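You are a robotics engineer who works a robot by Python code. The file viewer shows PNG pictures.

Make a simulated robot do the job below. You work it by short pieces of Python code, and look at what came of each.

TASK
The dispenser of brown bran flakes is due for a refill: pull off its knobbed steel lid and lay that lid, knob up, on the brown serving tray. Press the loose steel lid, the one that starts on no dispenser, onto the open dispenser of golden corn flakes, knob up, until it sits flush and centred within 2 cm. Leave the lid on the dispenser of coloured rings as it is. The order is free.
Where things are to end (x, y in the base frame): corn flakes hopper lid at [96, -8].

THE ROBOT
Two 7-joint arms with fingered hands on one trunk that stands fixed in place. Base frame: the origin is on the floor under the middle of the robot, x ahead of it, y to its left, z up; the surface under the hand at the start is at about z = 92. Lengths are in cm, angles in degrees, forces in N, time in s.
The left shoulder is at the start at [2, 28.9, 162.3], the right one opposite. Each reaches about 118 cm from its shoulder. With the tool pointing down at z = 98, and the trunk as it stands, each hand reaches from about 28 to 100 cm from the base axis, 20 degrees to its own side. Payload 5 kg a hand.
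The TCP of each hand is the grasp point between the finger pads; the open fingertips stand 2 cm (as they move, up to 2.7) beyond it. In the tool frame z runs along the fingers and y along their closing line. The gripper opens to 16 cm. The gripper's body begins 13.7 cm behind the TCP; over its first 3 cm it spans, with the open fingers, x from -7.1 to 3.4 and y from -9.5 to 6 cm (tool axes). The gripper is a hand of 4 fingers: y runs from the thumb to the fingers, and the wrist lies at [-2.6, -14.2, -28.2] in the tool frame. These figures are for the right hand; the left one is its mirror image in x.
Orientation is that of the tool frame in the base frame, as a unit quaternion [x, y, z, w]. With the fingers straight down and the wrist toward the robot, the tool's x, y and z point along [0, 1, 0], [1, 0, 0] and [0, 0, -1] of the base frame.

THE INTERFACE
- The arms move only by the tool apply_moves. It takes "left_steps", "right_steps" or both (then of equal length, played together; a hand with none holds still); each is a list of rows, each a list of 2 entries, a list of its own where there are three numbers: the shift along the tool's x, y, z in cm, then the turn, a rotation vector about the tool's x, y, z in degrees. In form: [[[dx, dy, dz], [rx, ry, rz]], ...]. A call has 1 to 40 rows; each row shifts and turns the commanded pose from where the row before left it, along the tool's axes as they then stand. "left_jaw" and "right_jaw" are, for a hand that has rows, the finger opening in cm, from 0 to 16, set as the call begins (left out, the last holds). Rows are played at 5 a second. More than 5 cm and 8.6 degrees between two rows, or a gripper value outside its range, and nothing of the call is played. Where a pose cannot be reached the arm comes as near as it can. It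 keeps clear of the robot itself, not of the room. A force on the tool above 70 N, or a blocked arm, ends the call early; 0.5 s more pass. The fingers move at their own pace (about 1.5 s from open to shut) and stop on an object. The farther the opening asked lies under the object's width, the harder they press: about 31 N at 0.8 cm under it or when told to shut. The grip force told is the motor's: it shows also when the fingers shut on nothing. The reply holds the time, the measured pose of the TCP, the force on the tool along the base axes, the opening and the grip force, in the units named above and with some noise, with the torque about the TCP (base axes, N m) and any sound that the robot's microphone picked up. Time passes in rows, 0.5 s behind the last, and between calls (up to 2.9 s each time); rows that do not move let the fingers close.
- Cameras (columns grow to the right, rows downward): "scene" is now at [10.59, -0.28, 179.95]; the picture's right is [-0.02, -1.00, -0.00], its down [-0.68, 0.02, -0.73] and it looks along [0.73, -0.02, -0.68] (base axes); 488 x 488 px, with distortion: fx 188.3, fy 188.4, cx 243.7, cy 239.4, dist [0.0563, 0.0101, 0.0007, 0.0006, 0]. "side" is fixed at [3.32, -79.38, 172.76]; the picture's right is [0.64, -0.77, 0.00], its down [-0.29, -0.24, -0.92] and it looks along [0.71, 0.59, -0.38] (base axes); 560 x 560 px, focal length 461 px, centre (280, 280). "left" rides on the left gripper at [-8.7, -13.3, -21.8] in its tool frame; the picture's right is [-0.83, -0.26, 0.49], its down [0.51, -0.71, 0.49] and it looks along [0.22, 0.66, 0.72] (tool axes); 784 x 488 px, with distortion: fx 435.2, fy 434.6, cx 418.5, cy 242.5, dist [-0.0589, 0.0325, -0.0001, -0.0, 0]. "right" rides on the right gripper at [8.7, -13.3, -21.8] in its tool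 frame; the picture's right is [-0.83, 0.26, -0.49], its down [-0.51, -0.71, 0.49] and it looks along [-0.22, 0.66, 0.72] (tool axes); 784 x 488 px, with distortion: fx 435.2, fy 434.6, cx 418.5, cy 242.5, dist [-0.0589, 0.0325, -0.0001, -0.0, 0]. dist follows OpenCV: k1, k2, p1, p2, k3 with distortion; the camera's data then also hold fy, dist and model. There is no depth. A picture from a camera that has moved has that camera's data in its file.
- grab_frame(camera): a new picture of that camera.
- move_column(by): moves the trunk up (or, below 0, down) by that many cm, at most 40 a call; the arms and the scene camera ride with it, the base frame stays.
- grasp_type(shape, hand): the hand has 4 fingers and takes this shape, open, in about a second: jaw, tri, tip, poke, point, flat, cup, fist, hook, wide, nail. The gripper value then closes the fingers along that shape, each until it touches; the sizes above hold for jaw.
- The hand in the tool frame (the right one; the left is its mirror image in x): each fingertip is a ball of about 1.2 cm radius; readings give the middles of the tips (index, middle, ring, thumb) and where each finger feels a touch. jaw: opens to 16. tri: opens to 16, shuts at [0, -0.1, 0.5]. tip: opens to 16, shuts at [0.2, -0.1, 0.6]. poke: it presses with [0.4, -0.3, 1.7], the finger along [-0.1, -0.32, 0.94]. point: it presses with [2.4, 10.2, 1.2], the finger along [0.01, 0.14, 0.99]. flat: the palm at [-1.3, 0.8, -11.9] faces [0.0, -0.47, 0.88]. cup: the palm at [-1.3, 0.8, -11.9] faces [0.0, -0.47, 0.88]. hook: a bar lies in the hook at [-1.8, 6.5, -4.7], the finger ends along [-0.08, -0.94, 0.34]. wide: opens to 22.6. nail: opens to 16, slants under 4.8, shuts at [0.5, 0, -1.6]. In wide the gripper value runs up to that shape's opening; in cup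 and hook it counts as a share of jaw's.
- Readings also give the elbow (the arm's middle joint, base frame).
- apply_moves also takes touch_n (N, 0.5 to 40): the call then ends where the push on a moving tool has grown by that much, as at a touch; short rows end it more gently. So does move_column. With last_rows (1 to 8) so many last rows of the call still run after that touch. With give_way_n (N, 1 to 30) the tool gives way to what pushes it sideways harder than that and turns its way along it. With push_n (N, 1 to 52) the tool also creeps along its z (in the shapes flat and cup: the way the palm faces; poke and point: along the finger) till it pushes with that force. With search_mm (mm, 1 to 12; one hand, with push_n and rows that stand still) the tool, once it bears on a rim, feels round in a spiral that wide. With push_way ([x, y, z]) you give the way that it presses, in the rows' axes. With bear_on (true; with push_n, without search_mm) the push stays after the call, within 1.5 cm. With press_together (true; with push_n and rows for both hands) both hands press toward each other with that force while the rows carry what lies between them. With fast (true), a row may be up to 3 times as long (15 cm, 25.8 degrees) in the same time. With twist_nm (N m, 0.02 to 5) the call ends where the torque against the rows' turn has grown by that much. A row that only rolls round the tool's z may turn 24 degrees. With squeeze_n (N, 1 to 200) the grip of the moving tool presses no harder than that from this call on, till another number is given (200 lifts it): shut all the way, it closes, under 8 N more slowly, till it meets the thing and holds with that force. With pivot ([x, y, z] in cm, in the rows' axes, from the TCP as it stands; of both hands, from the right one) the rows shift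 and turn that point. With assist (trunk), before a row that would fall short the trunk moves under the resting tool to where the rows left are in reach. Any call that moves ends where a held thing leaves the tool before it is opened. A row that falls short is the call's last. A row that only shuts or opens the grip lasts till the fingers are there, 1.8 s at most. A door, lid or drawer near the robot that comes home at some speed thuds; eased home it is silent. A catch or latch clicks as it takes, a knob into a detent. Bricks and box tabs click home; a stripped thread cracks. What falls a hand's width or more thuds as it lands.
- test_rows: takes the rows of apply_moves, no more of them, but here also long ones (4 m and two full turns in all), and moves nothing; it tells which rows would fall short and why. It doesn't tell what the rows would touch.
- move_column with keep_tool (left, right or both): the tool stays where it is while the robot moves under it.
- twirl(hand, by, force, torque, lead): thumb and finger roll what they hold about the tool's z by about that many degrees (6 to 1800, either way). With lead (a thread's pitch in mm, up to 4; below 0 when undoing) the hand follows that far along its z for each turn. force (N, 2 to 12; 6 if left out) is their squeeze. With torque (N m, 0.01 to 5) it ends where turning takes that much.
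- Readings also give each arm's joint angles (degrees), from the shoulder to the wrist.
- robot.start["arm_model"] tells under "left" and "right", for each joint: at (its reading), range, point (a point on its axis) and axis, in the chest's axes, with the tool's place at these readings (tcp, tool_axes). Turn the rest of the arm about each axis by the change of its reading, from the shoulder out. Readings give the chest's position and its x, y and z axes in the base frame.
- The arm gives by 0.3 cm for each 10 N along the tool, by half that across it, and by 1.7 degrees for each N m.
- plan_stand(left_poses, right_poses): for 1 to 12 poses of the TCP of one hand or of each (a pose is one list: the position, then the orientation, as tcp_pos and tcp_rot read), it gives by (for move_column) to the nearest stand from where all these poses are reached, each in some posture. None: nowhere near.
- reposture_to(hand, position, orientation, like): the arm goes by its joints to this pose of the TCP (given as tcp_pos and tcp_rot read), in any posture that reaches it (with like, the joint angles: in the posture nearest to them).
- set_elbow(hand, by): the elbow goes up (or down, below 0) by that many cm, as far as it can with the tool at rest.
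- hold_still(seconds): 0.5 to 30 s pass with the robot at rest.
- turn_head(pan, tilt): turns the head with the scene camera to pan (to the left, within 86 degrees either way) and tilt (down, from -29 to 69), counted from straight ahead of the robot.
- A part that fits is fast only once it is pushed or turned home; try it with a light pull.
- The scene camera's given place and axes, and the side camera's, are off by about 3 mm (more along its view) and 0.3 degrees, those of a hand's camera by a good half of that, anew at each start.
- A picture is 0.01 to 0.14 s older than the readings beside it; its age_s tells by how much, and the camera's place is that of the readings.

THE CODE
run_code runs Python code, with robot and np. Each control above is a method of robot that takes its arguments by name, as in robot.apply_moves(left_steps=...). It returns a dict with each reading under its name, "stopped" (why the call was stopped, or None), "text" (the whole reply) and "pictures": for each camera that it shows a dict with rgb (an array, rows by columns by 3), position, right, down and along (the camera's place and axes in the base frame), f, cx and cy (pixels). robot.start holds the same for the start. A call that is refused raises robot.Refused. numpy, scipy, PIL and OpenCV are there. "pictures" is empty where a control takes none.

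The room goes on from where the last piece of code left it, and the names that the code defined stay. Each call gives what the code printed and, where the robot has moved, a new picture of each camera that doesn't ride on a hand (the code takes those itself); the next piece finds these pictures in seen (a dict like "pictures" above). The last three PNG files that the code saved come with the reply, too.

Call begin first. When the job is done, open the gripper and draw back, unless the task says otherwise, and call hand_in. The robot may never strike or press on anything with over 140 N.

Request:
begin()

```text
The code runs in /workdir/runs/start0.
time_s: 0.0
left_tcp_pos: [66.94, 17.89, 163.41]
left_tcp_rot: [0.707, 0.707, 0.0, 0.001]
left_ft_force: [0.6, 0.0, 0.0]
left_ft_torque: [0.0, -0.01, -0.02]
left_opening: 15.95
left_grasp_force: 0.1
left_shape: jaw
left_fingertips: [[-1.09, 9.06, 0.52], [1.95, 9.19, 0.6], [4.76, 9.36, -0.01], [0.02, -9.33, 0.3]]
left_joint angles: [154.1, 29.9, 44.7, 104.5, 108.1, 56.0, -120.3]
left_elbow: [21.56, 49.11, 197.16]
right_tcp_pos: [73.66, -38.7, 160.84]
right_tcp_rot: [0.707, 0.707, -0.001, -0.001]
right_ft_force: [-0.3, 0.3, -0.1]
right_ft_torque: [-0.01, 0.04, 0.03]
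right_opening: 15.96
right_grasp_force: 0.1
right_shape: jaw
right_fingertips: [[1.13, 9.07, 0.46], [-1.87, 9.26, 0.62], [-4.83, 9.29, 0.02], [0.0, -9.34, 0.32]]
right_joint angles: [161.9, 11.7, -4.2, 94.6, -6.3, -29.4, -6.5]
right_elbow: [19.18, -38.13, 202.91]
trunk travel left (down, up): [-62.5, 6.5]
chest position: [1.15, -0.04, 162.15]
chest axes: [[1.0, -0.0002, -0.007], [0.0002, 1.0, 0.0005], [0.007, -0.0005, 1.0]]
head pan, tilt: [-1.4, 42.4]
at 0 s; pictures: scene, side
```

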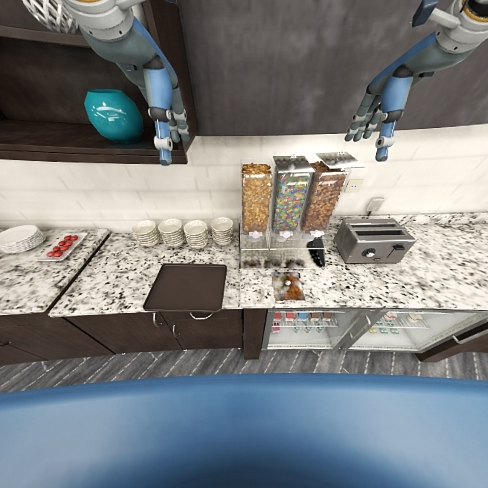

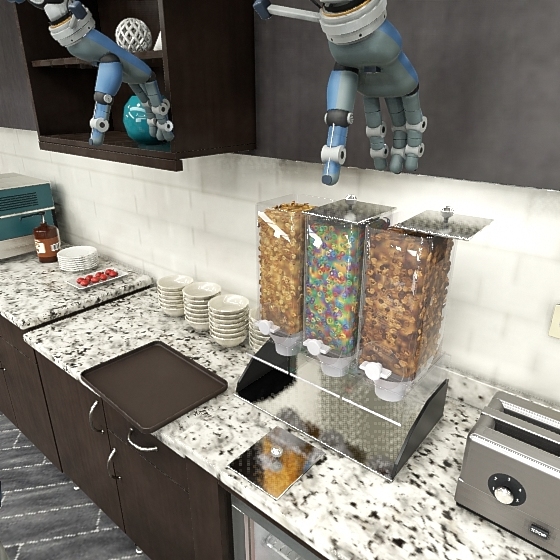

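```python
from PIL import Image
import cv2, os
print(robot.start.keys())
P=robot.start['pictures']
for k,v in P.items():
    print(k,{a:(b if a!='rgb' else b.shape) for a,b in v.items()})
def crop(pic,box,s,name):
    im=Image.fromarray(pic['rgb']).crop(box)
    im=im.resize((im.width*s,im.height*s),Image.LANCZOS)
    im.save(name)
crop(P['scene'],(130,130,390,330),4,'a.png')
crop(P['side'],(220,170,520,510),3,'b.png')
r=robot.grab_frame(camera='right')
print(r.keys())
print({a:(b if a!='rgb' else b.shape) for a,b in r['pictures']['right'].items()})
Image.fromarray(r['pictures']['right']['rgb']).save('c.png')
print(robot.start['arm_model'])
```

```text
dict_keys(['stopped', 'text', 'time_s', 'left_tcp_pos', 'left_tcp_rot', 'left_ft_force', 'left_ft_torque', 'left_opening', 'left_grasp_force', 'left_shape', 'left_fingertips', 'left_joint angles', 'left_elbow', 'right_tcp_pos', 'right_tcp_rot', 'right_ft_force', 'right_ft_torque', 'right_opening', 'right_grasp_force', 'right_shape', 'right_fingertips', 'right_joint angles', 'right_elbow', 'trunk travel left (down, up)', 'chest position', 'chest axes', 'head pan, tilt', 'pictures', 'arm_model'])
scene {'position': array([ 10.59,  -0.28, 179.95]), 'right': array([-2.380e-02, -9.997e-01, -3.000e-04]), 'down': array([-0.6795,  0.0164, -0.7335]), 'along': array([ 0.7333, -0.0172, -0.6797]), 'f': 188.3, 'cx': 243.7, 'cy': 239.4, 'fy': 188.4, 'dist': array([0.0563, 0.0101, 0.0007, 0.0006, 0.    ]), 'model': 'radial', 'age_s': 0.09, 'rgb': (488, 488, 3)}
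right {'position': array([ 60.2 , -29.88, 182.77]), 'right': array([ 0.2604, -0.8343,  0.486 ]), 'down': array([-0.7099, -0.5066, -0.4892]), 'along': array([ 0.6543, -0.2176, -0.7243]), 'f': 435.2, 'cx': 418.5, 'cy': 242.5, 'fy': 434.6, 'dist': array([-0.0589,  0.0325, -0.0001, -0.    ,  0.    ]), 'model': 'radial', 'age_s': 0.108, 'rgb': (488, 784, 3)}
left {'position': array([ 53.59,   9.26, 185.06]), 'right': array([-0.2581, -0.8345, -0.4868]), 'down': array([-0.7096,  0.5057, -0.4907]), 'along': array([ 0.6557,  0.2187, -0.7227]), 'f': 435.2, 'cx': 418.5, 'cy': 242.5, 'fy': 434.6, 'dist': array([-0.0589,  0.0325, -0.0001, -0.    ,  0.    ]), 'model': 'radial', 'age_s': 0.083, 'rgb': (488, 784, 3)}
side {'position': array([  3.32, -79.38, 172.76]), 'right': array([ 0.642 , -0.7667,  0.    ]), 'down': array([-0.292 , -0.2445, -0.9246]), 'along': array([ 0.7089,  0.5936, -0.3809]), 'f': 461.4, 'cx': 280.0, 'cy': 280.0, 'age_s': 0.083, 'rgb': (560, 560, 3)}
dict_keys(['stopped', 'text', 'taken', 'pictures'])
{'position': array([ 60.2 , -29.88, 182.77]), 'right': array([ 0.2604, -0.8343,  0.486 ]), 'down': array([-0.7099, -0.5066, -0.4892]), 'along': array([ 0.6543, -0.2176, -0.7243]), 'f': 435.2, 'cx': 418.5, 'cy': 242.5, 'fy': 434.6, 'dist': array([-0.0589,  0.0325, -0.0001, -0.    ,  0.    ]), 'model': 'radial', 'age_s': 0.108, 'rgb': (488, 784, 3)}
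{'left': {'at': [154.13, 29.85, 44.68, 104.52, 108.14, 55.95, -120.28], 'range': [[-66.0, 170.0], [-23.0, 147.0], [-147.0, 147.0], [2.0, 144.0], [-164.0, 164.0], [-115.0, 115.0], [-172.0, 172.0]], 'point': [[0.86, 20.9, 0.09], [0.86, 28.98, 0.09], [5.86, 35.66, 10.59], [20.28, 49.15, 35.13], [31.12, 40.84, 35.31], [50.03, 20.76, 30.09], [53.4, 20.76, 25.74]], 'axis': [[0.0, -1.0, 0.0005], [-0.9029, 0.0002, 0.43], [-0.3729, -0.4981, -0.7828], [0.4827, 0.6164, -0.6222], [-0.6736, 0.7153, 0.186], [0.6821, 0.5049, 0.529], [-0.6128, 0.0001, 0.7902]], 'slides': [False, False, False, False, False, False, False], 'tcp': [64.66, 18.11, 2.09], 'tool_axes': [[-0.0005, 1.0, -0.0005], [0.9999, 0.0005, 0.0139], [0.0139, -0.0005, -0.9999]]}, 'right': {'at': [161.88, 11.68, -4.21, 94.58, -6.3, -29.36, -6.51], 'range': [[-66.0, 170.0], [-23.0, 147.0], [-147.0, 147.0], [2.0, 144.0], [-164.0, 164.0], [-115.0, 115.0], [-172.0, 172.0]], 'point': [[0.86, -20.75, 0.11], [0.86, -28.83, 0.11], [4.86, -31.54, 12.63], [17.46, -38.11, 40.73], [30.89, -39.57, 38.7], [56.67, -41.13, 27.73], [60.04, -41.13, 23.38]], 'axis': [[0.0, -1.0, 0.0005], [0.9526, -0.0001, -0.3043], [0.298, -0.202, 0.9329], [0.1314, 0.9767, 0.1695], [0.9187, -0.0557, -0.3911], [-0.0897, -0.9936, -0.0693], [0.6121, -0.0001, -0.7908]], 'slides': [False, False, False, False, False, False, False], 'tcp': [71.28, -38.49, -0.28], 'tool_axes': [[0.0001, 1.0, -0.0001], [0.9999, -0.0001, 0.0129], [0.0129, -0.0001, -0.9999]]}}
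at 0 s; pictures: a.png, b.png, c.png
```

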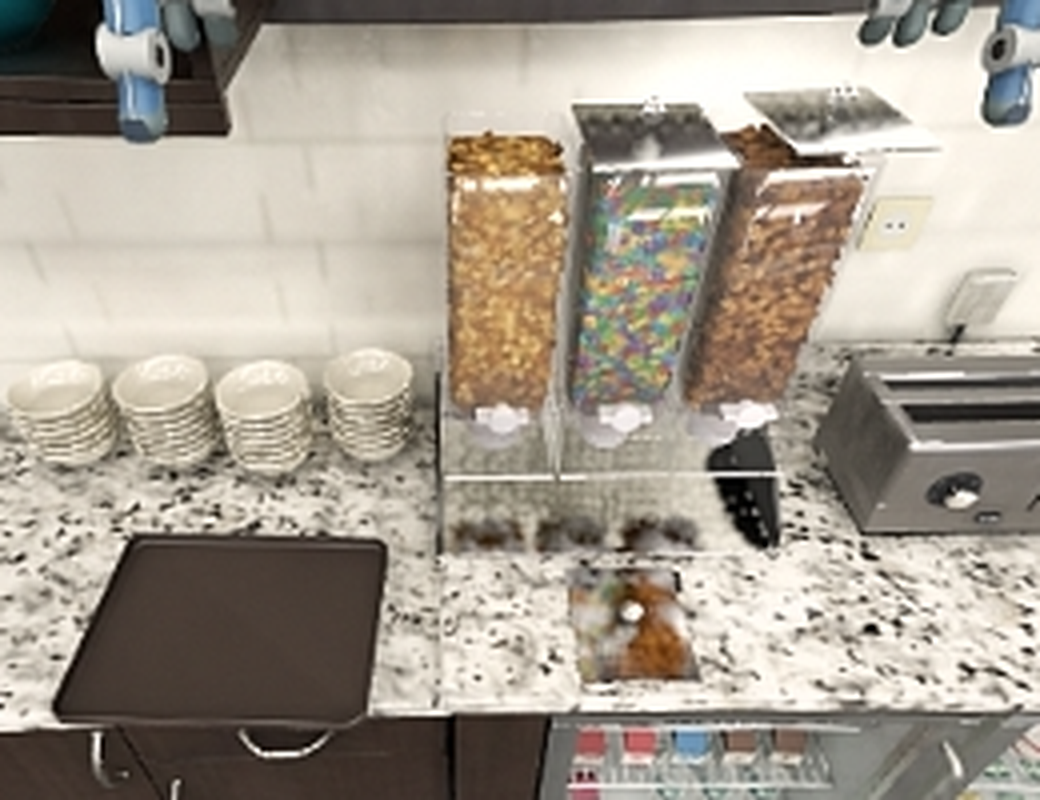

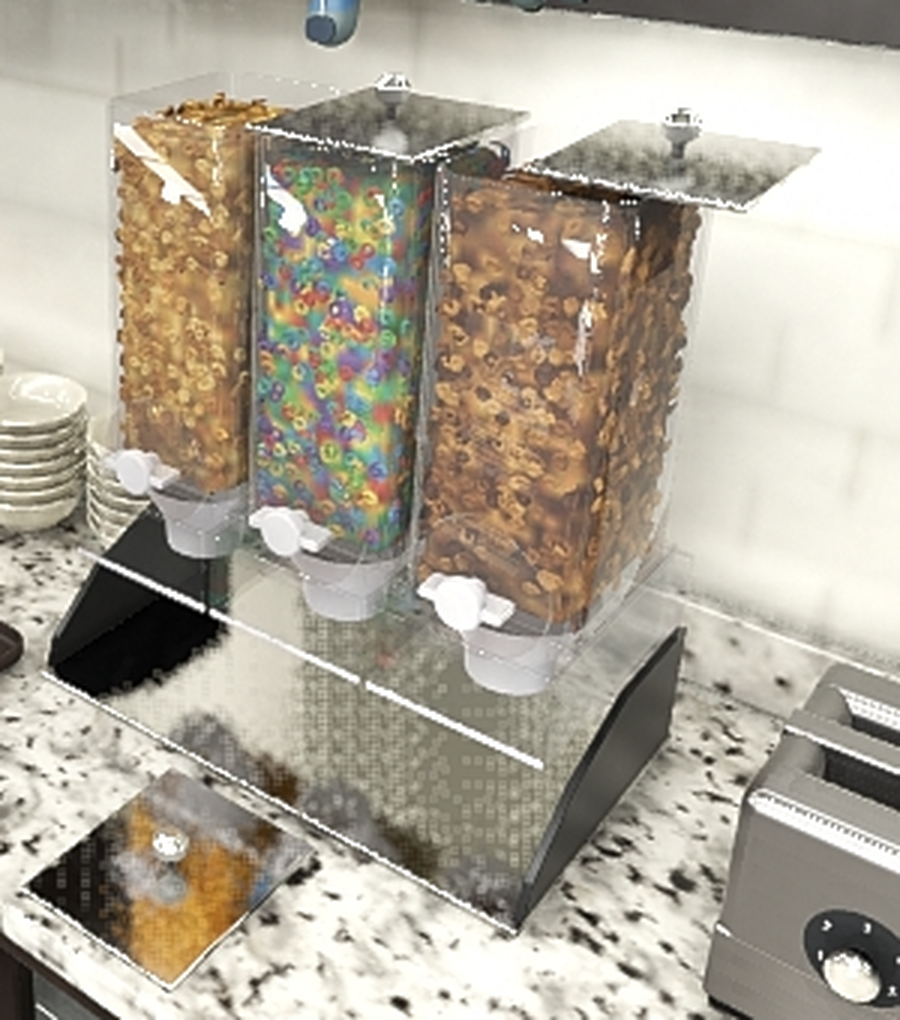

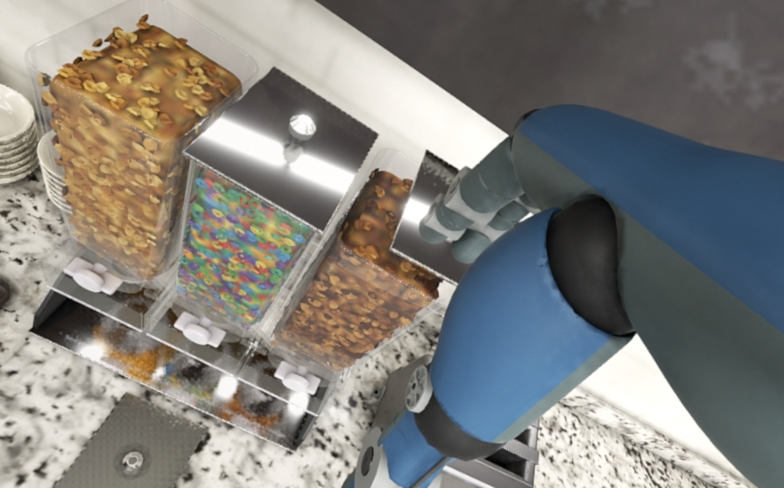

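```python
from scipy.spatial.transform import Rotation as R
def K_of(p):
    return np.array([[p['f'],0,p['cx']],[0,p.get('fy',p['f']),p['cy']],[0,0,1.]])
def D_of(p):
    return np.array(p.get('dist',np.zeros(5)),float)
def Rm(p):
    return np.array([p['right'],p['down'],p['along']],float)
def ray(p,uv):
    n=cv2.undistortPointsIter(np.array([[uv]],float),K_of(p),D_of(p),None,None,(3,100,1e-9))[0,0]
    d=Rm(p).T@np.array([n[0],n[1],1.]); return np.array(p['position'],float),d/np.linalg.norm(d)
def proj(p,X):
    X=np.atleast_2d(np.array(X,float))
    c=(X-np.array(p['position']))@Rm(p).T
    uv,_=cv2.projectPoints(c,np.zeros(3),np.zeros(3),K_of(p),D_of(p))
    return uv[:,0,:]
def onz(p,uv,z):
    o,d=ray(p,uv); return o+d*(z-o[2])/d[2]
def tri(*obs):
    A=np.zeros((3,3));b=np.zeros(3)
    rs=[ray(p,uv) for p,uv in obs]
    for o,d in rs:
        M=np.eye(3)-np.outer(d,d);A+=M;b+=M@o
    X=np.linalg.solve(A,b)
    return X.round(2),[round(float(np.linalg.norm(np.cross(X-o,d))),2) for o,d in rs]
from PIL import ImageDraw
def zoom(pic,box,s,name,pts=None,step=20,lines=None):
    im=Image.fromarray(pic['rgb']).crop(box)
    im=im.resize((im.width*s,im.height*s),Image.BICUBIC)
    d=ImageDraw.Draw(im)
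    for x in range((box[0]//step+1)*step,box[2],step):
        X=(x-box[0]+.5)*s; d.line([X,0,X,8],fill='red'); d.text((X+2,8),str(x),fill='red')
    for y in range((box[1]//step+1)*step,box[3],step):
        Y=(y-box[1]+.5)*s; d.line([0,Y,8,Y],fill='red'); d.text((10,Y-5),str(y),fill='red')
    f=lambda uv:((uv[0]-box[0]+.5)*s,(uv[1]-box[1]+.5)*s)
    if pts is not None:
        for uv in proj(pic,pts):
            X,Y=f(uv); d.ellipse([X-3,Y-3,X+3,Y+3],outline=(0,255,0))
    if lines is not None:
        for L in lines:
            L=np.array(L,float)
            for a,b in zip(L[:-1],L[1:]):
                q=proj(pic,np.linspace(a,b,10)); d.line([f(u) for u in q],fill=(255,0,255))
    im.save(name)
R0=r['pictures']['right']; L0=P['left']; S0=P['scene']; D0=P['side']
Image.fromarray(L0['rgb']).save('a.png')
zoom(R0,(0,0,480,320),3,'b.png')
zoom(D0,(245,180,505,260),6,'c.png',step=10)
```

```text
at 0 s; pictures: a.png, b.png, c.png
```

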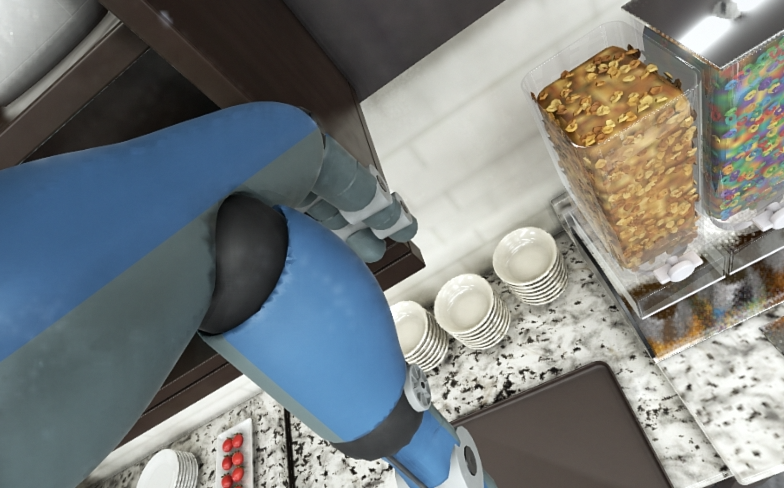

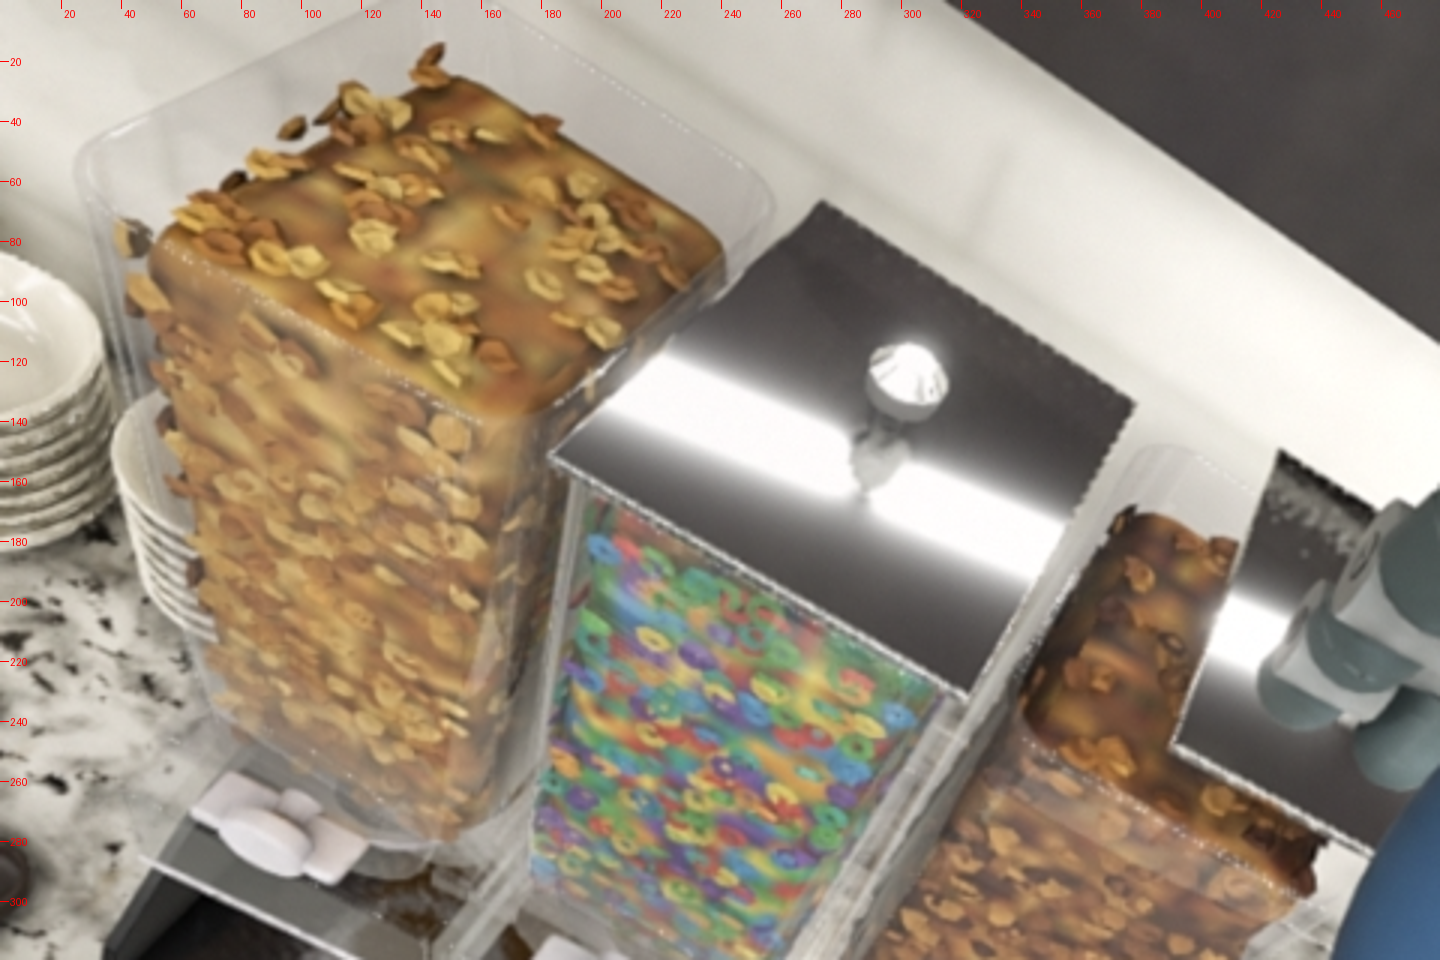

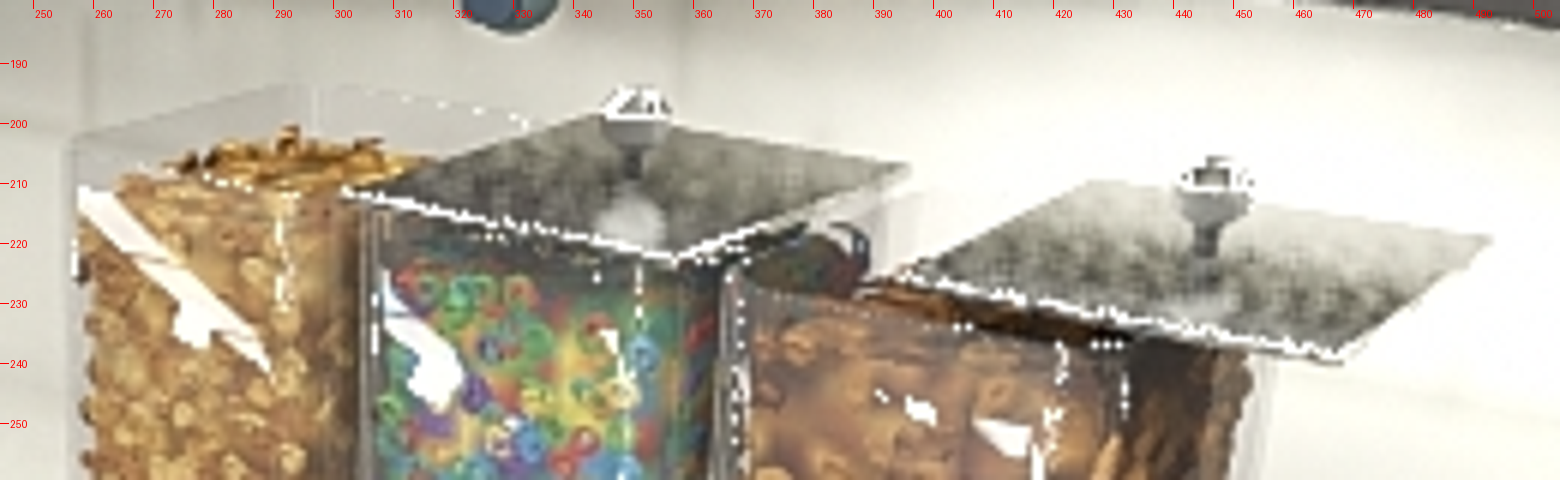

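```python
print('rings FL',tri((R0,(182.5,151.5)),(D0,(301.5,211.5))))
print('rings FR',tri((R0,(322,232)),(D0,(356.5,223))))
print('rings BR',tri((R0,(377.5,134)),(D0,(396,207))))
print('rings BL',tri((R0,(273.5,66.5)),(D0,(344,198))))
print('rings knob',tri((R0,(302,127)),(D0,(350.3,199))))
print('bran FL',tri((R0,(390,248)),(D0,(386.5,229))))
print('bran BL',tri((R0,(426,149.5)),(D0,(426,209.5))))
zoom(S0,(230,140,380,200),10,'a.png',step=10)
zoom(D0,(215,415,335,510),10,'b.png',step=10)
zoom(S0,(135,250,325,325),8,'c.png',step=10)
```

```text
rings FL (array([ 87.15, -15.65, 146.63]), [0.03, 0.03])
rings FR (array([ 87.12, -30.65, 146.6 ]), [0.15, 0.15])
rings BR (array([105.19, -30.53, 146.69]), [0.0, 0.0])
rings BL (array([105.23, -15.66, 146.75]), [0.08, 0.08])
rings knob (array([ 96.11, -23.21, 149.14]), [0.03, 0.03])
bran FL (array([ 89.3 , -37.27, 146.44]), [0.87, 0.87])
bran BL (array([107.9 , -37.05, 146.69]), [0.16, 0.16])
at 0 s; pictures: a.png, b.png, c.png
```

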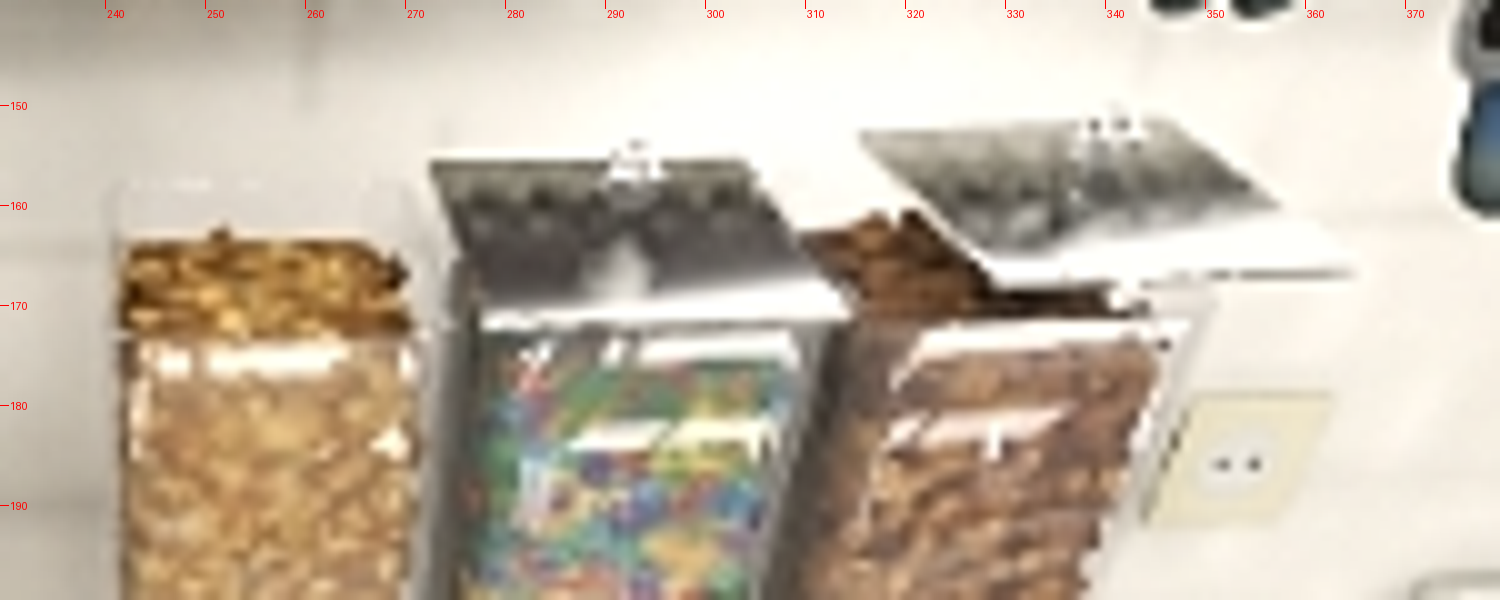

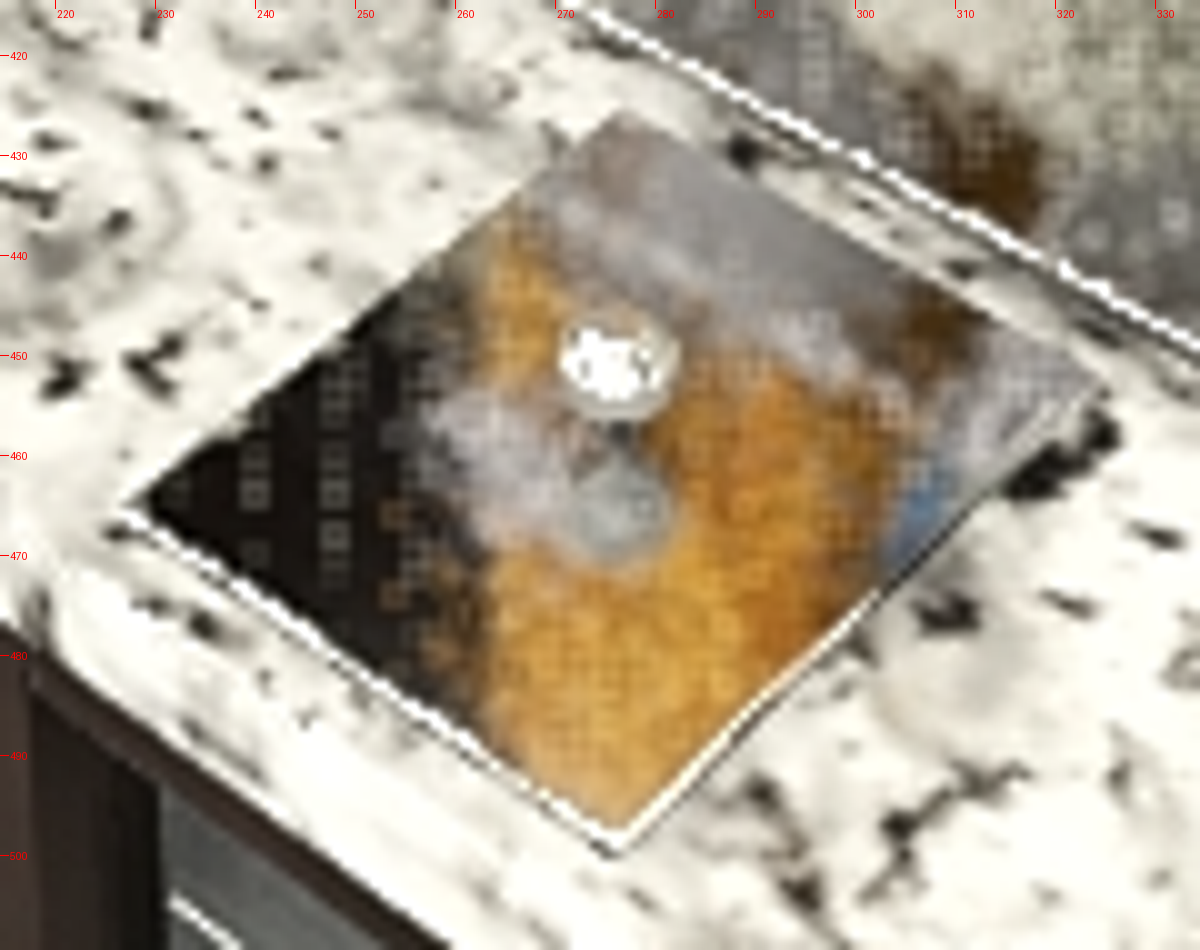

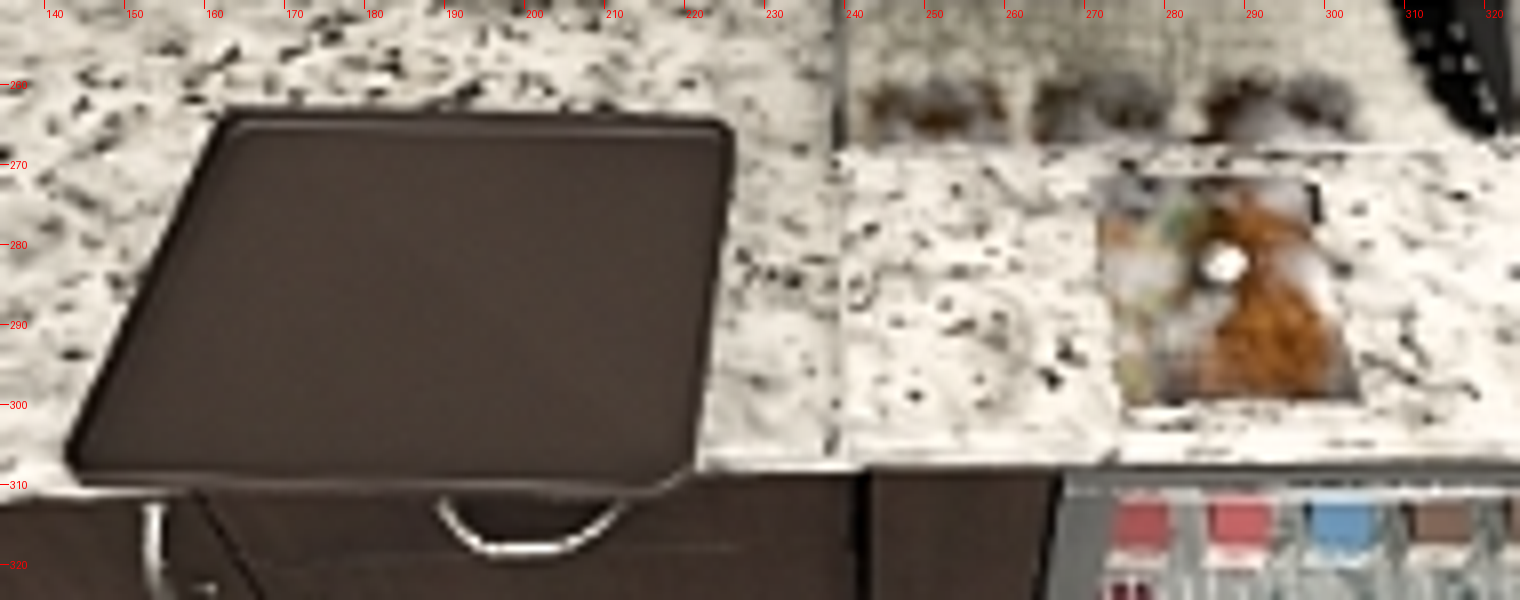

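```python
print('bran FL',tri((S0,(329,168.3)),(D0,(386.5,229))), tri((S0,(329,168.3)),(R0,(390,248))))
print('bran FR',tri((S0,(365,166.7)),(D0,(467.5,240))))
print('bran BR',tri((S0,(346,151.3)),(D0,(493,219))))
print('bran BL',tri((S0,(315,152.6)),(D0,(426,209.5)),(R0,(426,149.5))))
print('bran knob',tri((S0,(340.5,153)),(D0,(447,211.5))))
for n,uv in dict(FL=(386.5,229),FR=(467.5,240),BR=(493,219),BL=(426,209.5)).items(): print(n,onz(D0,uv,146.8))
print(onz(R0,(390,248),146.7),onz(R0,(426,149.5),146.7))
print('loose FL',tri((S0,(274.8,300)),(D0,(226.5,465))))
print('loose FR',tri((S0,(304.5,299.5)),(D0,(276,498.5))))
print('loose BR',tri((S0,(298.8,271.8)),(D0,(325,452.5))))
print('loose BL',tri((S0,(271,271.5)),(D0,(276.5,425))))
print('loose knob',tri((S0,(287.3,282.5)),(D0,(276.3,450.7)),(R0,(132,461))))
for uv in [(162,263),(226,264),(221,310),(142,309)]: print('tray',onz(S0,uv,93.5))
zoom(R0,(30,370,240,488),6,'a.png',step=10)
zoom(D0,(0,0,560,220),3,'b.png')
zoom(S0,(100,0,488,200),4,'c.png')
```

```text
bran FL (array([ 87.87, -37.37, 146.9 ]), [0.61, 0.61]) (array([ 89.64, -37.99, 146.9 ]), [0.18, 0.18])
bran FR (array([ 89.91, -53.02, 146.73]), [0.13, 0.13])
bran BR (array([107.55, -52.26, 147.12]), [0.19, 0.19])
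bran BL (array([107.41, -37.21, 147.03]), [0.29, 0.34, 0.2])
bran knob (array([ 98.6 , -45.33, 149.44]), [0.25, 0.25])
FL [ 86.16083945 -38.05501597 146.8       ]
FR [ 89.21674458 -53.20531869 146.8       ]
BR [108.08615082 -52.0827496  146.8       ]
BL [106.96103658 -37.30740266 146.8       ]
[ 89.92630221 -37.89349909 146.7       ] [108.08732752 -37.16113008 146.7       ]
loose FL (array([ 59.02, -16.96,  92.66]), [0.47, 0.47])
loose FR (array([ 59.17, -31.86,  92.6 ]), [0.44, 0.44])
loose BR (array([ 75.67, -32.84,  93.74]), [0.23, 0.23])
loose BL (array([ 76.38, -17.32,  93.2 ]), [0.39, 0.39])
loose knob (array([ 67.73, -24.44,  95.07]), [0.36, 0.31, 0.25])
tray [84.59579695 46.1651243  93.5       ]
tray [82.73025533  8.50457868 93.5       ]
tray [54.5343468  9.5640532 93.5      ]
tray [56.4814723  46.97932473 93.5       ]
at 0 s; pictures: a.png, b.png, c.png
```

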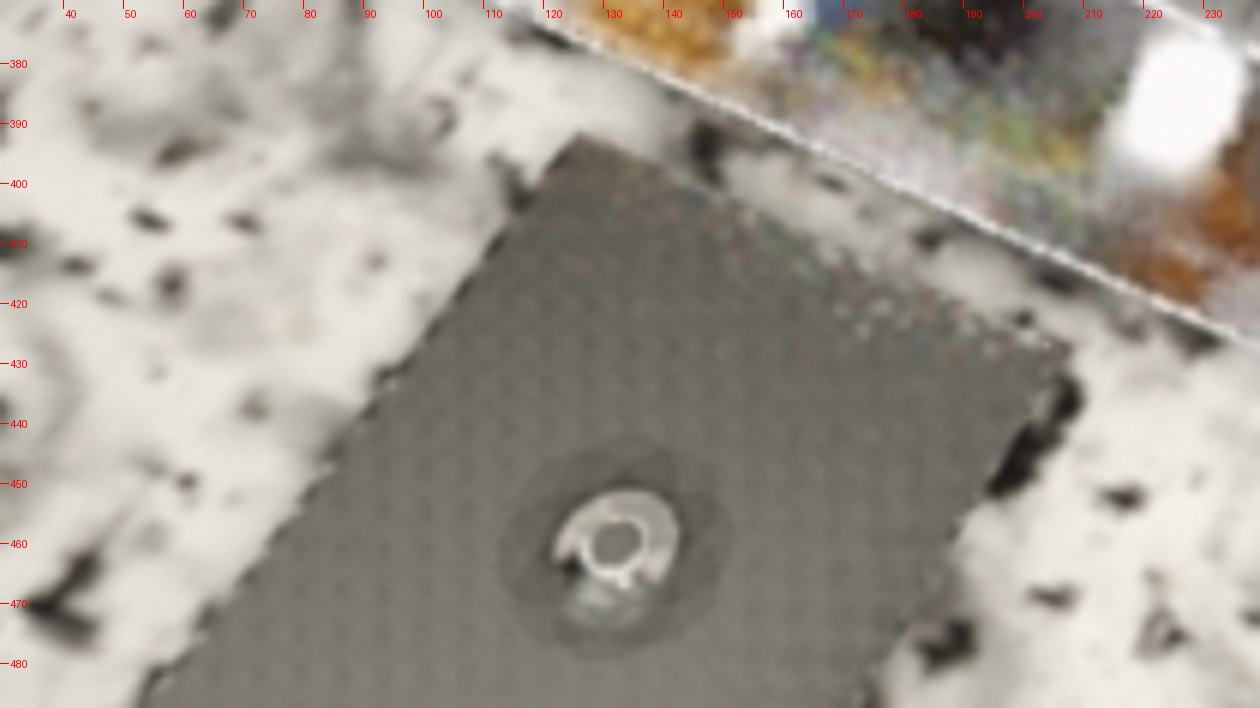

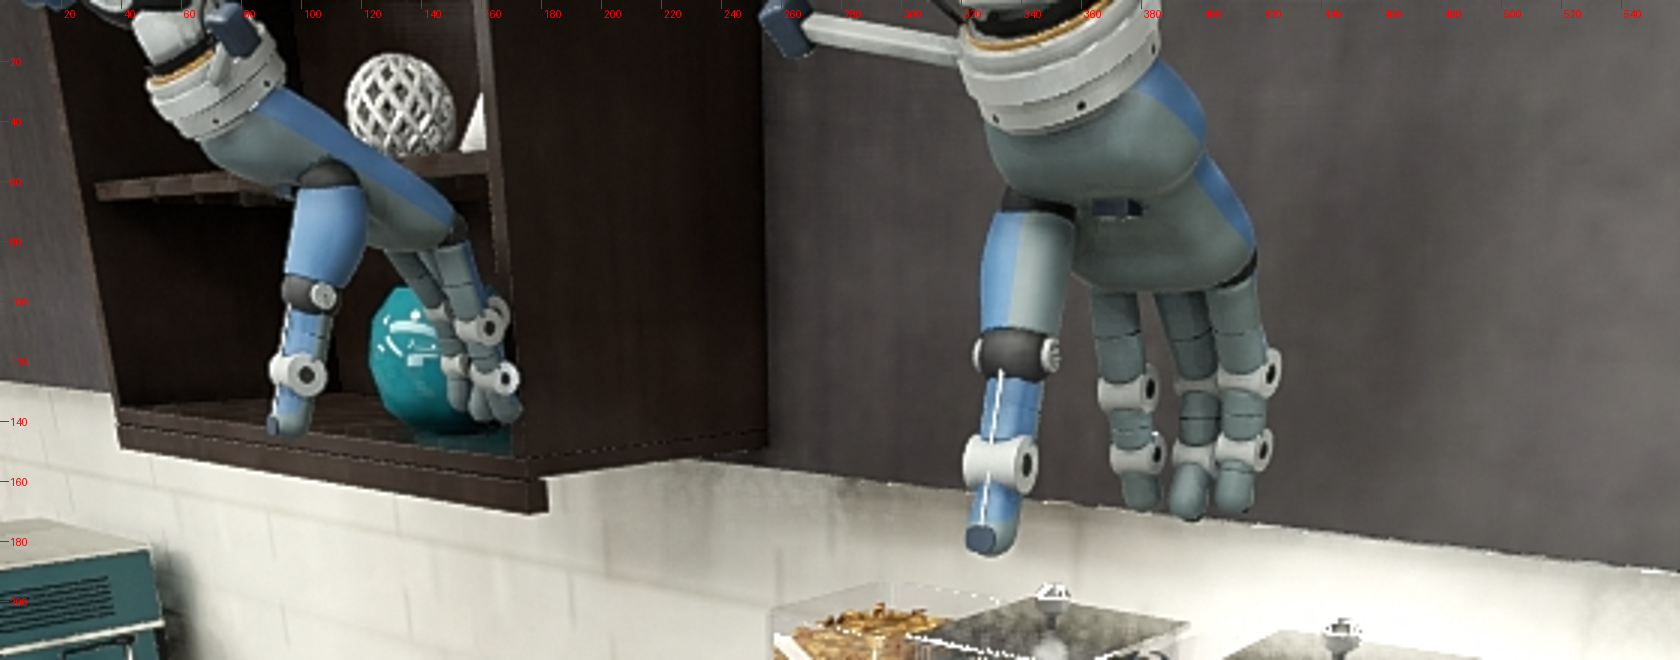

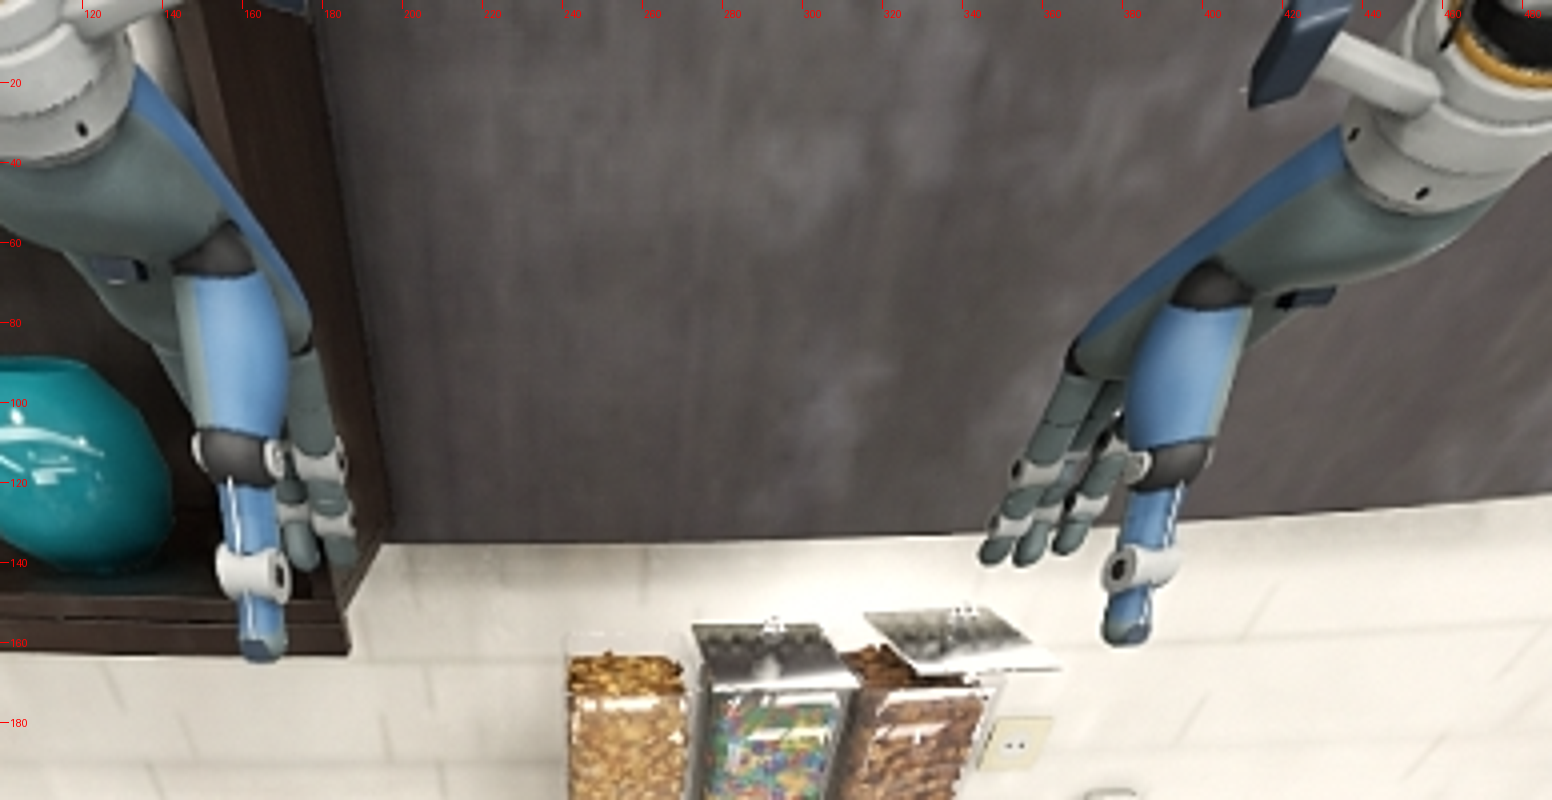

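```python
print('shelf corner',tri((S0,(186.7,163.3)),(D0,(182,170))))
print('shelf wall',tri((S0,(196,135)),(D0,(255,150))))
print('dark edge',[ (uv, onz(S0,uv,155)) for uv in [(250,135),(340,133)]])
for x in (110,112,114,116):
    o,d=ray(S0,(300,134)); a=o+d*(x-o[0])/d[0]
    o,d=ray(D0,(460,180)); b=o+d*(x-o[0])/d[0]
    o,d=ray(R0,(400,57)); c=o+d*(x-o[0])/d[0]
    print(x,a,b,c)
print('loose BL',tri((R0,(126,391)),(D0,(276.5,425))))
print('loose BR',tri((R0,(209,427.5)),(D0,(325,452.5))))
for n,uv in dict(FL=(226.5,465),FR=(276,498.5),BR=(325,452.5),BL=(276.5,425)).items(): print(n,onz(D0,uv,92.6))
q=[0.7071,0.7071,0,0]
for pos in [[98.7,-45.1,149],[96,-8,149],[96,-8,156],[67.8,-24.4,95],[69,27,96]]:
    try:
        print(pos, robot.plan_stand(right_poses=[pos+q])['text'])
        print(pos, 'L',robot.plan_stand(left_poses=[pos+q])['text'])
    except Exception as e: print(e)
```

```text
shelf corner (array([ 80.56,  18.71, 153.31]), [0.14, 0.14])
shelf wall (array([109.28,  19.43, 155.41]), [0.48, 0.48])
dark edge [((250, 135), array([108.91092265,  -5.52652731, 155.        ])), ((340, 133), array([108.43992539, -46.87964826, 155.        ]))]
110 [110.         -29.08357043 154.75247661] [110.         -43.1306757  153.92954211] [110.         -27.96044208 154.73555625]
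112 [112.         -29.66306084 154.24553519] [112.         -42.45108582 153.57651515] [112.         -27.8833514  153.60967498]
114 [114.         -30.24255124 153.73859377] [114.         -41.77149594 153.22348819] [114.         -27.80626072 152.4837937 ]
116 [116.         -30.82204164 153.23165234] [116.         -41.09190606 152.87046124] [116.         -27.72917004 151.35791243]
loose BL (array([ 76.88, -16.64,  92.11]), [0.03, 0.03])
loose BR (array([ 76.98, -31.96,  92.04]), [0.1, 0.1])
FL [ 58.49833888 -17.04696846  92.6       ]
FR [ 58.64175894 -31.94875835  92.6       ]
BR [ 76.39409109 -32.22494437  92.6       ]
BL [ 76.41268693 -16.99417541  92.6       ]
[98.7, -45.1, 149] by: None
[98.7, -45.1, 149] L by: None
[96, -8, 149] by: None
[96, -8, 149] L by: None
[96, -8, 156] by: None
[96, -8, 156] L by: None
[67.8, -24.4, 95] by: 0.0
[67.8, -24.4, 95] L by: -30.0
[69, 27, 96] by: -30.0
[69, 27, 96] L by: 0.0
at 0 s; pictures: scene, side
```

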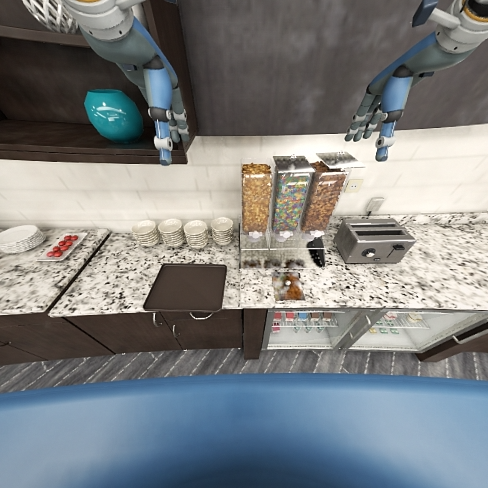

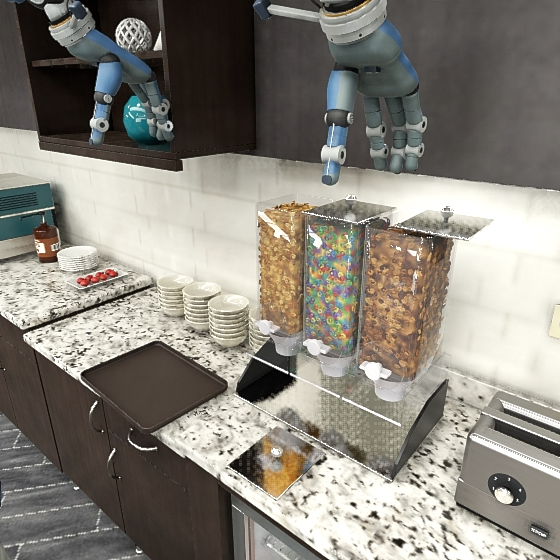

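```python
Rdown=R.from_quat([0.70710678,0.70710678,0,0])
def ori(yaw=0,pitch=0,roll=0):
    # pitch>0: fingers lean toward tool +y (forward); roll>0: about tool y
    return R.from_euler('z',yaw,degrees=True)*Rdown*R.from_euler('x',-pitch,degrees=True)*R.from_euler('y',roll,degrees=True)
print(ori(0,20).as_matrix().round(2))
import time
t=time.time()
for pos in [[98.7,-45.1,149.5],[98.7,-45.1,155],[96,-8,149.5],[96,-8,154]]:
  for yaw in (-15,0,15):
    out=[]
    for pit in (3,6,10,15):
        out.append(robot.plan_stand(right_poses=[pos+list(ori(yaw,pit).as_quat())])['text'])
    print(pos,yaw,out)
print(time.time()-t)
```

```text
[[ 0.    0.94  0.34]
 [ 1.    0.    0.  ]
 [ 0.    0.34 -0.94]]
[98.7, -45.1, 149.5] -15 ['by: None', 'by: 0.0', 'by: 0.0', 'by: 0.0']
[98.7, -45.1, 149.5] 0 ['by: None', 'by: None', 'by: 0.0', 'by: 0.0']
[98.7, -45.1, 149.5] 15 ['by: None', 'by: None', 'by: None', 'by: 0.0']
[98.7, -45.1, 155] -15 ['by: None', 'by: None', 'by: 0.0', 'by: 0.0']
[98.7, -45.1, 155] 0 ['by: None', 'by: None', 'by: None', 'by: 0.0']
[98.7, -45.1, 155] 15 ['by: None', 'by: None', 'by: None', 'by: None']
[96, -8, 149.5] -15 ['by: None', 'by: 0.0', 'by: 0.0', 'by: 0.0']
[96, -8, 149.5] 0 ['by: 0.0', 'by: 0.0', 'by: 0.0', 'by: 0.0']
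[96, -8, 149.5] 15 ['by: None', 'by: 0.0', 'by: 0.0', 'by: 0.0']
[96, -8, 154] -15 ['by: None', 'by: None', 'by: 0.0', 'by: 0.0']
[96, -8, 154] 0 ['by: None', 'by: 0.0', 'by: 0.0', 'by: 0.0']
[96, -8, 154] 15 ['by: None', 'by: 0.0', 'by: 0.0', 'by: 0.0']
11.145044803619385
at 0 s; pictures: scene, side
```

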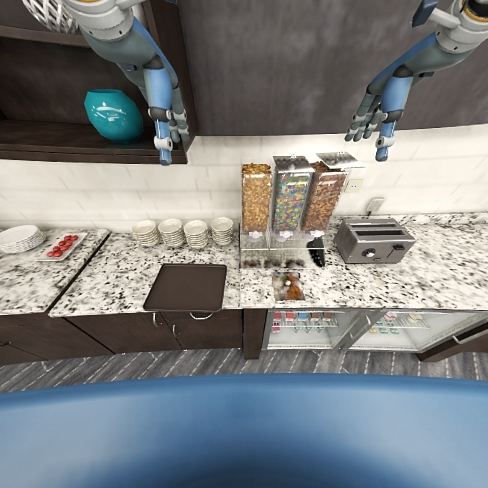

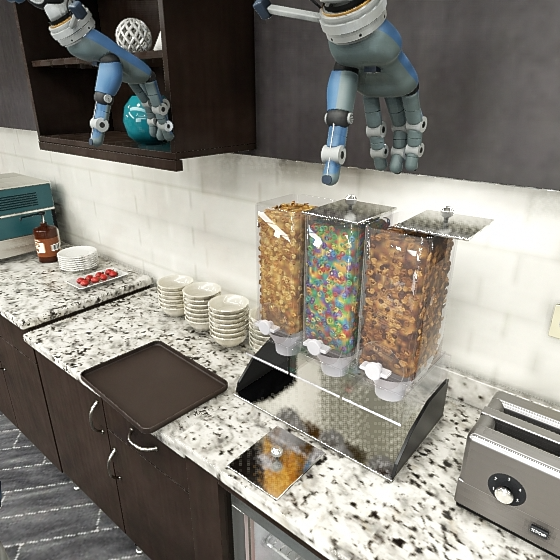

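```python
ST=dict(robot.start)
def upd(r):
    for k,v in r.items():
        if k!='pictures': ST[k]=v
    return r
def pose(h):
    return np.array(ST[h+'_tcp_pos'],float),R.from_quat(ST[h+'_tcp_rot'])
def rows_to(p0,R0_,wps,step=3.,ang=6.):
    rows=[];p=np.array(p0,float);Rr=R0_
    for (p1,R1) in wps:
        p1=np.array(p1,float)
        if R1 is None: R1=Rr
        rv=(Rr.inv()*R1).as_rotvec()
        n=int(max(1,np.ceil(np.linalg.norm(p1-p)/step-1e-6),np.ceil(np.degrees(np.linalg.norm(rv))/ang-1e-6)))
        d=(p1-p)/n; dr=R.from_rotvec(rv/n)
        for i in range(n):
            rows.append([[float(x) for x in Rr.inv().apply(d)],[float(x) for x in np.degrees(rv/n)]])
            Rr=Rr*dr
        p=p1
    return rows
Z=[[0,0,0],[0,0,0]]
def show(r,h):
    t=r['text']
    print('stopped:',r.get('stopped'))
    for l in t.split('\n'):
        o='left_' if h=='right' else 'right_'
        if l.startswith(o) or l.startswith('chest axes') or l.startswith('head'): continue
        print('  ',l)
def go(h,wps,step=3.,ang=6.,jaw=None,tail=0,quiet=False,**kw):
    p,Rr=pose(h)
    rows=rows_to(p,Rr,wps,step,ang)+[Z]*tail
    a={h+'_steps':rows}
    if jaw is not None: a[h+'_jaw']=jaw
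    r=upd(robot.apply_moves(**a,**kw))
    if not quiet: show(r,h)
    return r
def test(h,wps,step=4.,ang=8.):
    p,Rr=pose(h)
    r=robot.test_rows(**{h+'_steps':rows_to(p,Rr,wps,step,ang)})
    print(r['text']); return r
def grip(h,j,n=3,quiet=False,**kw):
    r=upd(robot.apply_moves(**{h+'_steps':[Z]*n,h+'_jaw':j},**kw))
    if not quiet: show(r,h)
    return r
def cam(c):
    return robot.grab_frame(camera=c)['pictures'][c]
r=upd(robot.grasp_type(shape='tri',hand='right')); show(r,'right')
for j in (8,6,5,4,3,2,1,0):
    r=grip('right',j,n=4,quiet=True); print(j,r['right_opening'],r['right_fingertips'])
    if j==5:
        zoom(cam('side'),(240,0,480,220),4,'a.png')
zoom(cam('side'),(240,0,480,220),4,'b.png')
Image.fromarray(cam('right')['rgb']).save('c.png')
```

```text
stopped: None
   time_s: 0.9
   right_tcp_pos: [73.64, -38.65, 160.88]
   right_tcp_rot: [0.707, 0.707, -0.001, -0.001]
   right_ft_force: [-0.4, 0.4, 1.1]
   right_ft_torque: [0.0, -0.01, 0.01]
   right_opening: 15.81
   right_grasp_force: 0.0
   right_shape: tri
   right_fingertips: [[1.47, 9.07, 0.44], [-1.57, 9.15, 0.54], [-4.51, -1.09, -8.35], [0.0, -9.34, 0.32]]
   right_joint angles: [161.9, 11.6, -4.2, 94.5, -6.3, -29.5, -6.4]
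   right_elbow: [19.18, -38.13, 202.91]
   trunk travel left (down, up): [-62.5, 6.5]
   chest position: [1.14, -0.04, 162.15]
8 7.99 [[1.46, 5.26, 0.62], [-1.53, 5.25, 0.59], [-4.54, -1.12, -8.7], [-0.02, -5.44, 0.52]]
6 5.86 [[1.46, 4.21, 0.6], [-1.49, 4.14, 0.65], [-4.54, -1.12, -8.7], [0.03, -4.23, 0.53]]
5 5.04 [[1.47, 3.73, 0.52], [-1.5, 3.72, 0.61], [-4.54, -1.12, -8.7], [0.05, -3.93, 0.52]]
4 3.99 [[1.57, 3.24, 0.64], [-1.48, 3.12, 0.59], [-4.54, -1.12, -8.7], [0.04, -3.27, 0.49]]
3 3.05 [[1.47, 2.7, 0.56], [-1.52, 2.76, 0.58], [-4.54, -1.12, -8.7], [-0.02, -2.88, 0.51]]
2 1.98 [[1.41, 2.21, 0.6], [-1.57, 2.32, 0.62], [-4.54, -1.12, -8.7], [0.0, -2.29, 0.36]]
1 0.94 [[1.52, 1.7, 0.7], [-1.58, 1.62, 0.73], [-4.54, -1.12, -8.7], [-0.06, -1.78, 0.44]]
0 0.0 [[1.46, 0.71, 0.46], [-1.65, 0.6, 0.48], [-4.56, -0.99, -9.75], [0.05, -0.73, 0.21]]
at 14 s; pictures: scene, side, a.png, b.png, c.png
```

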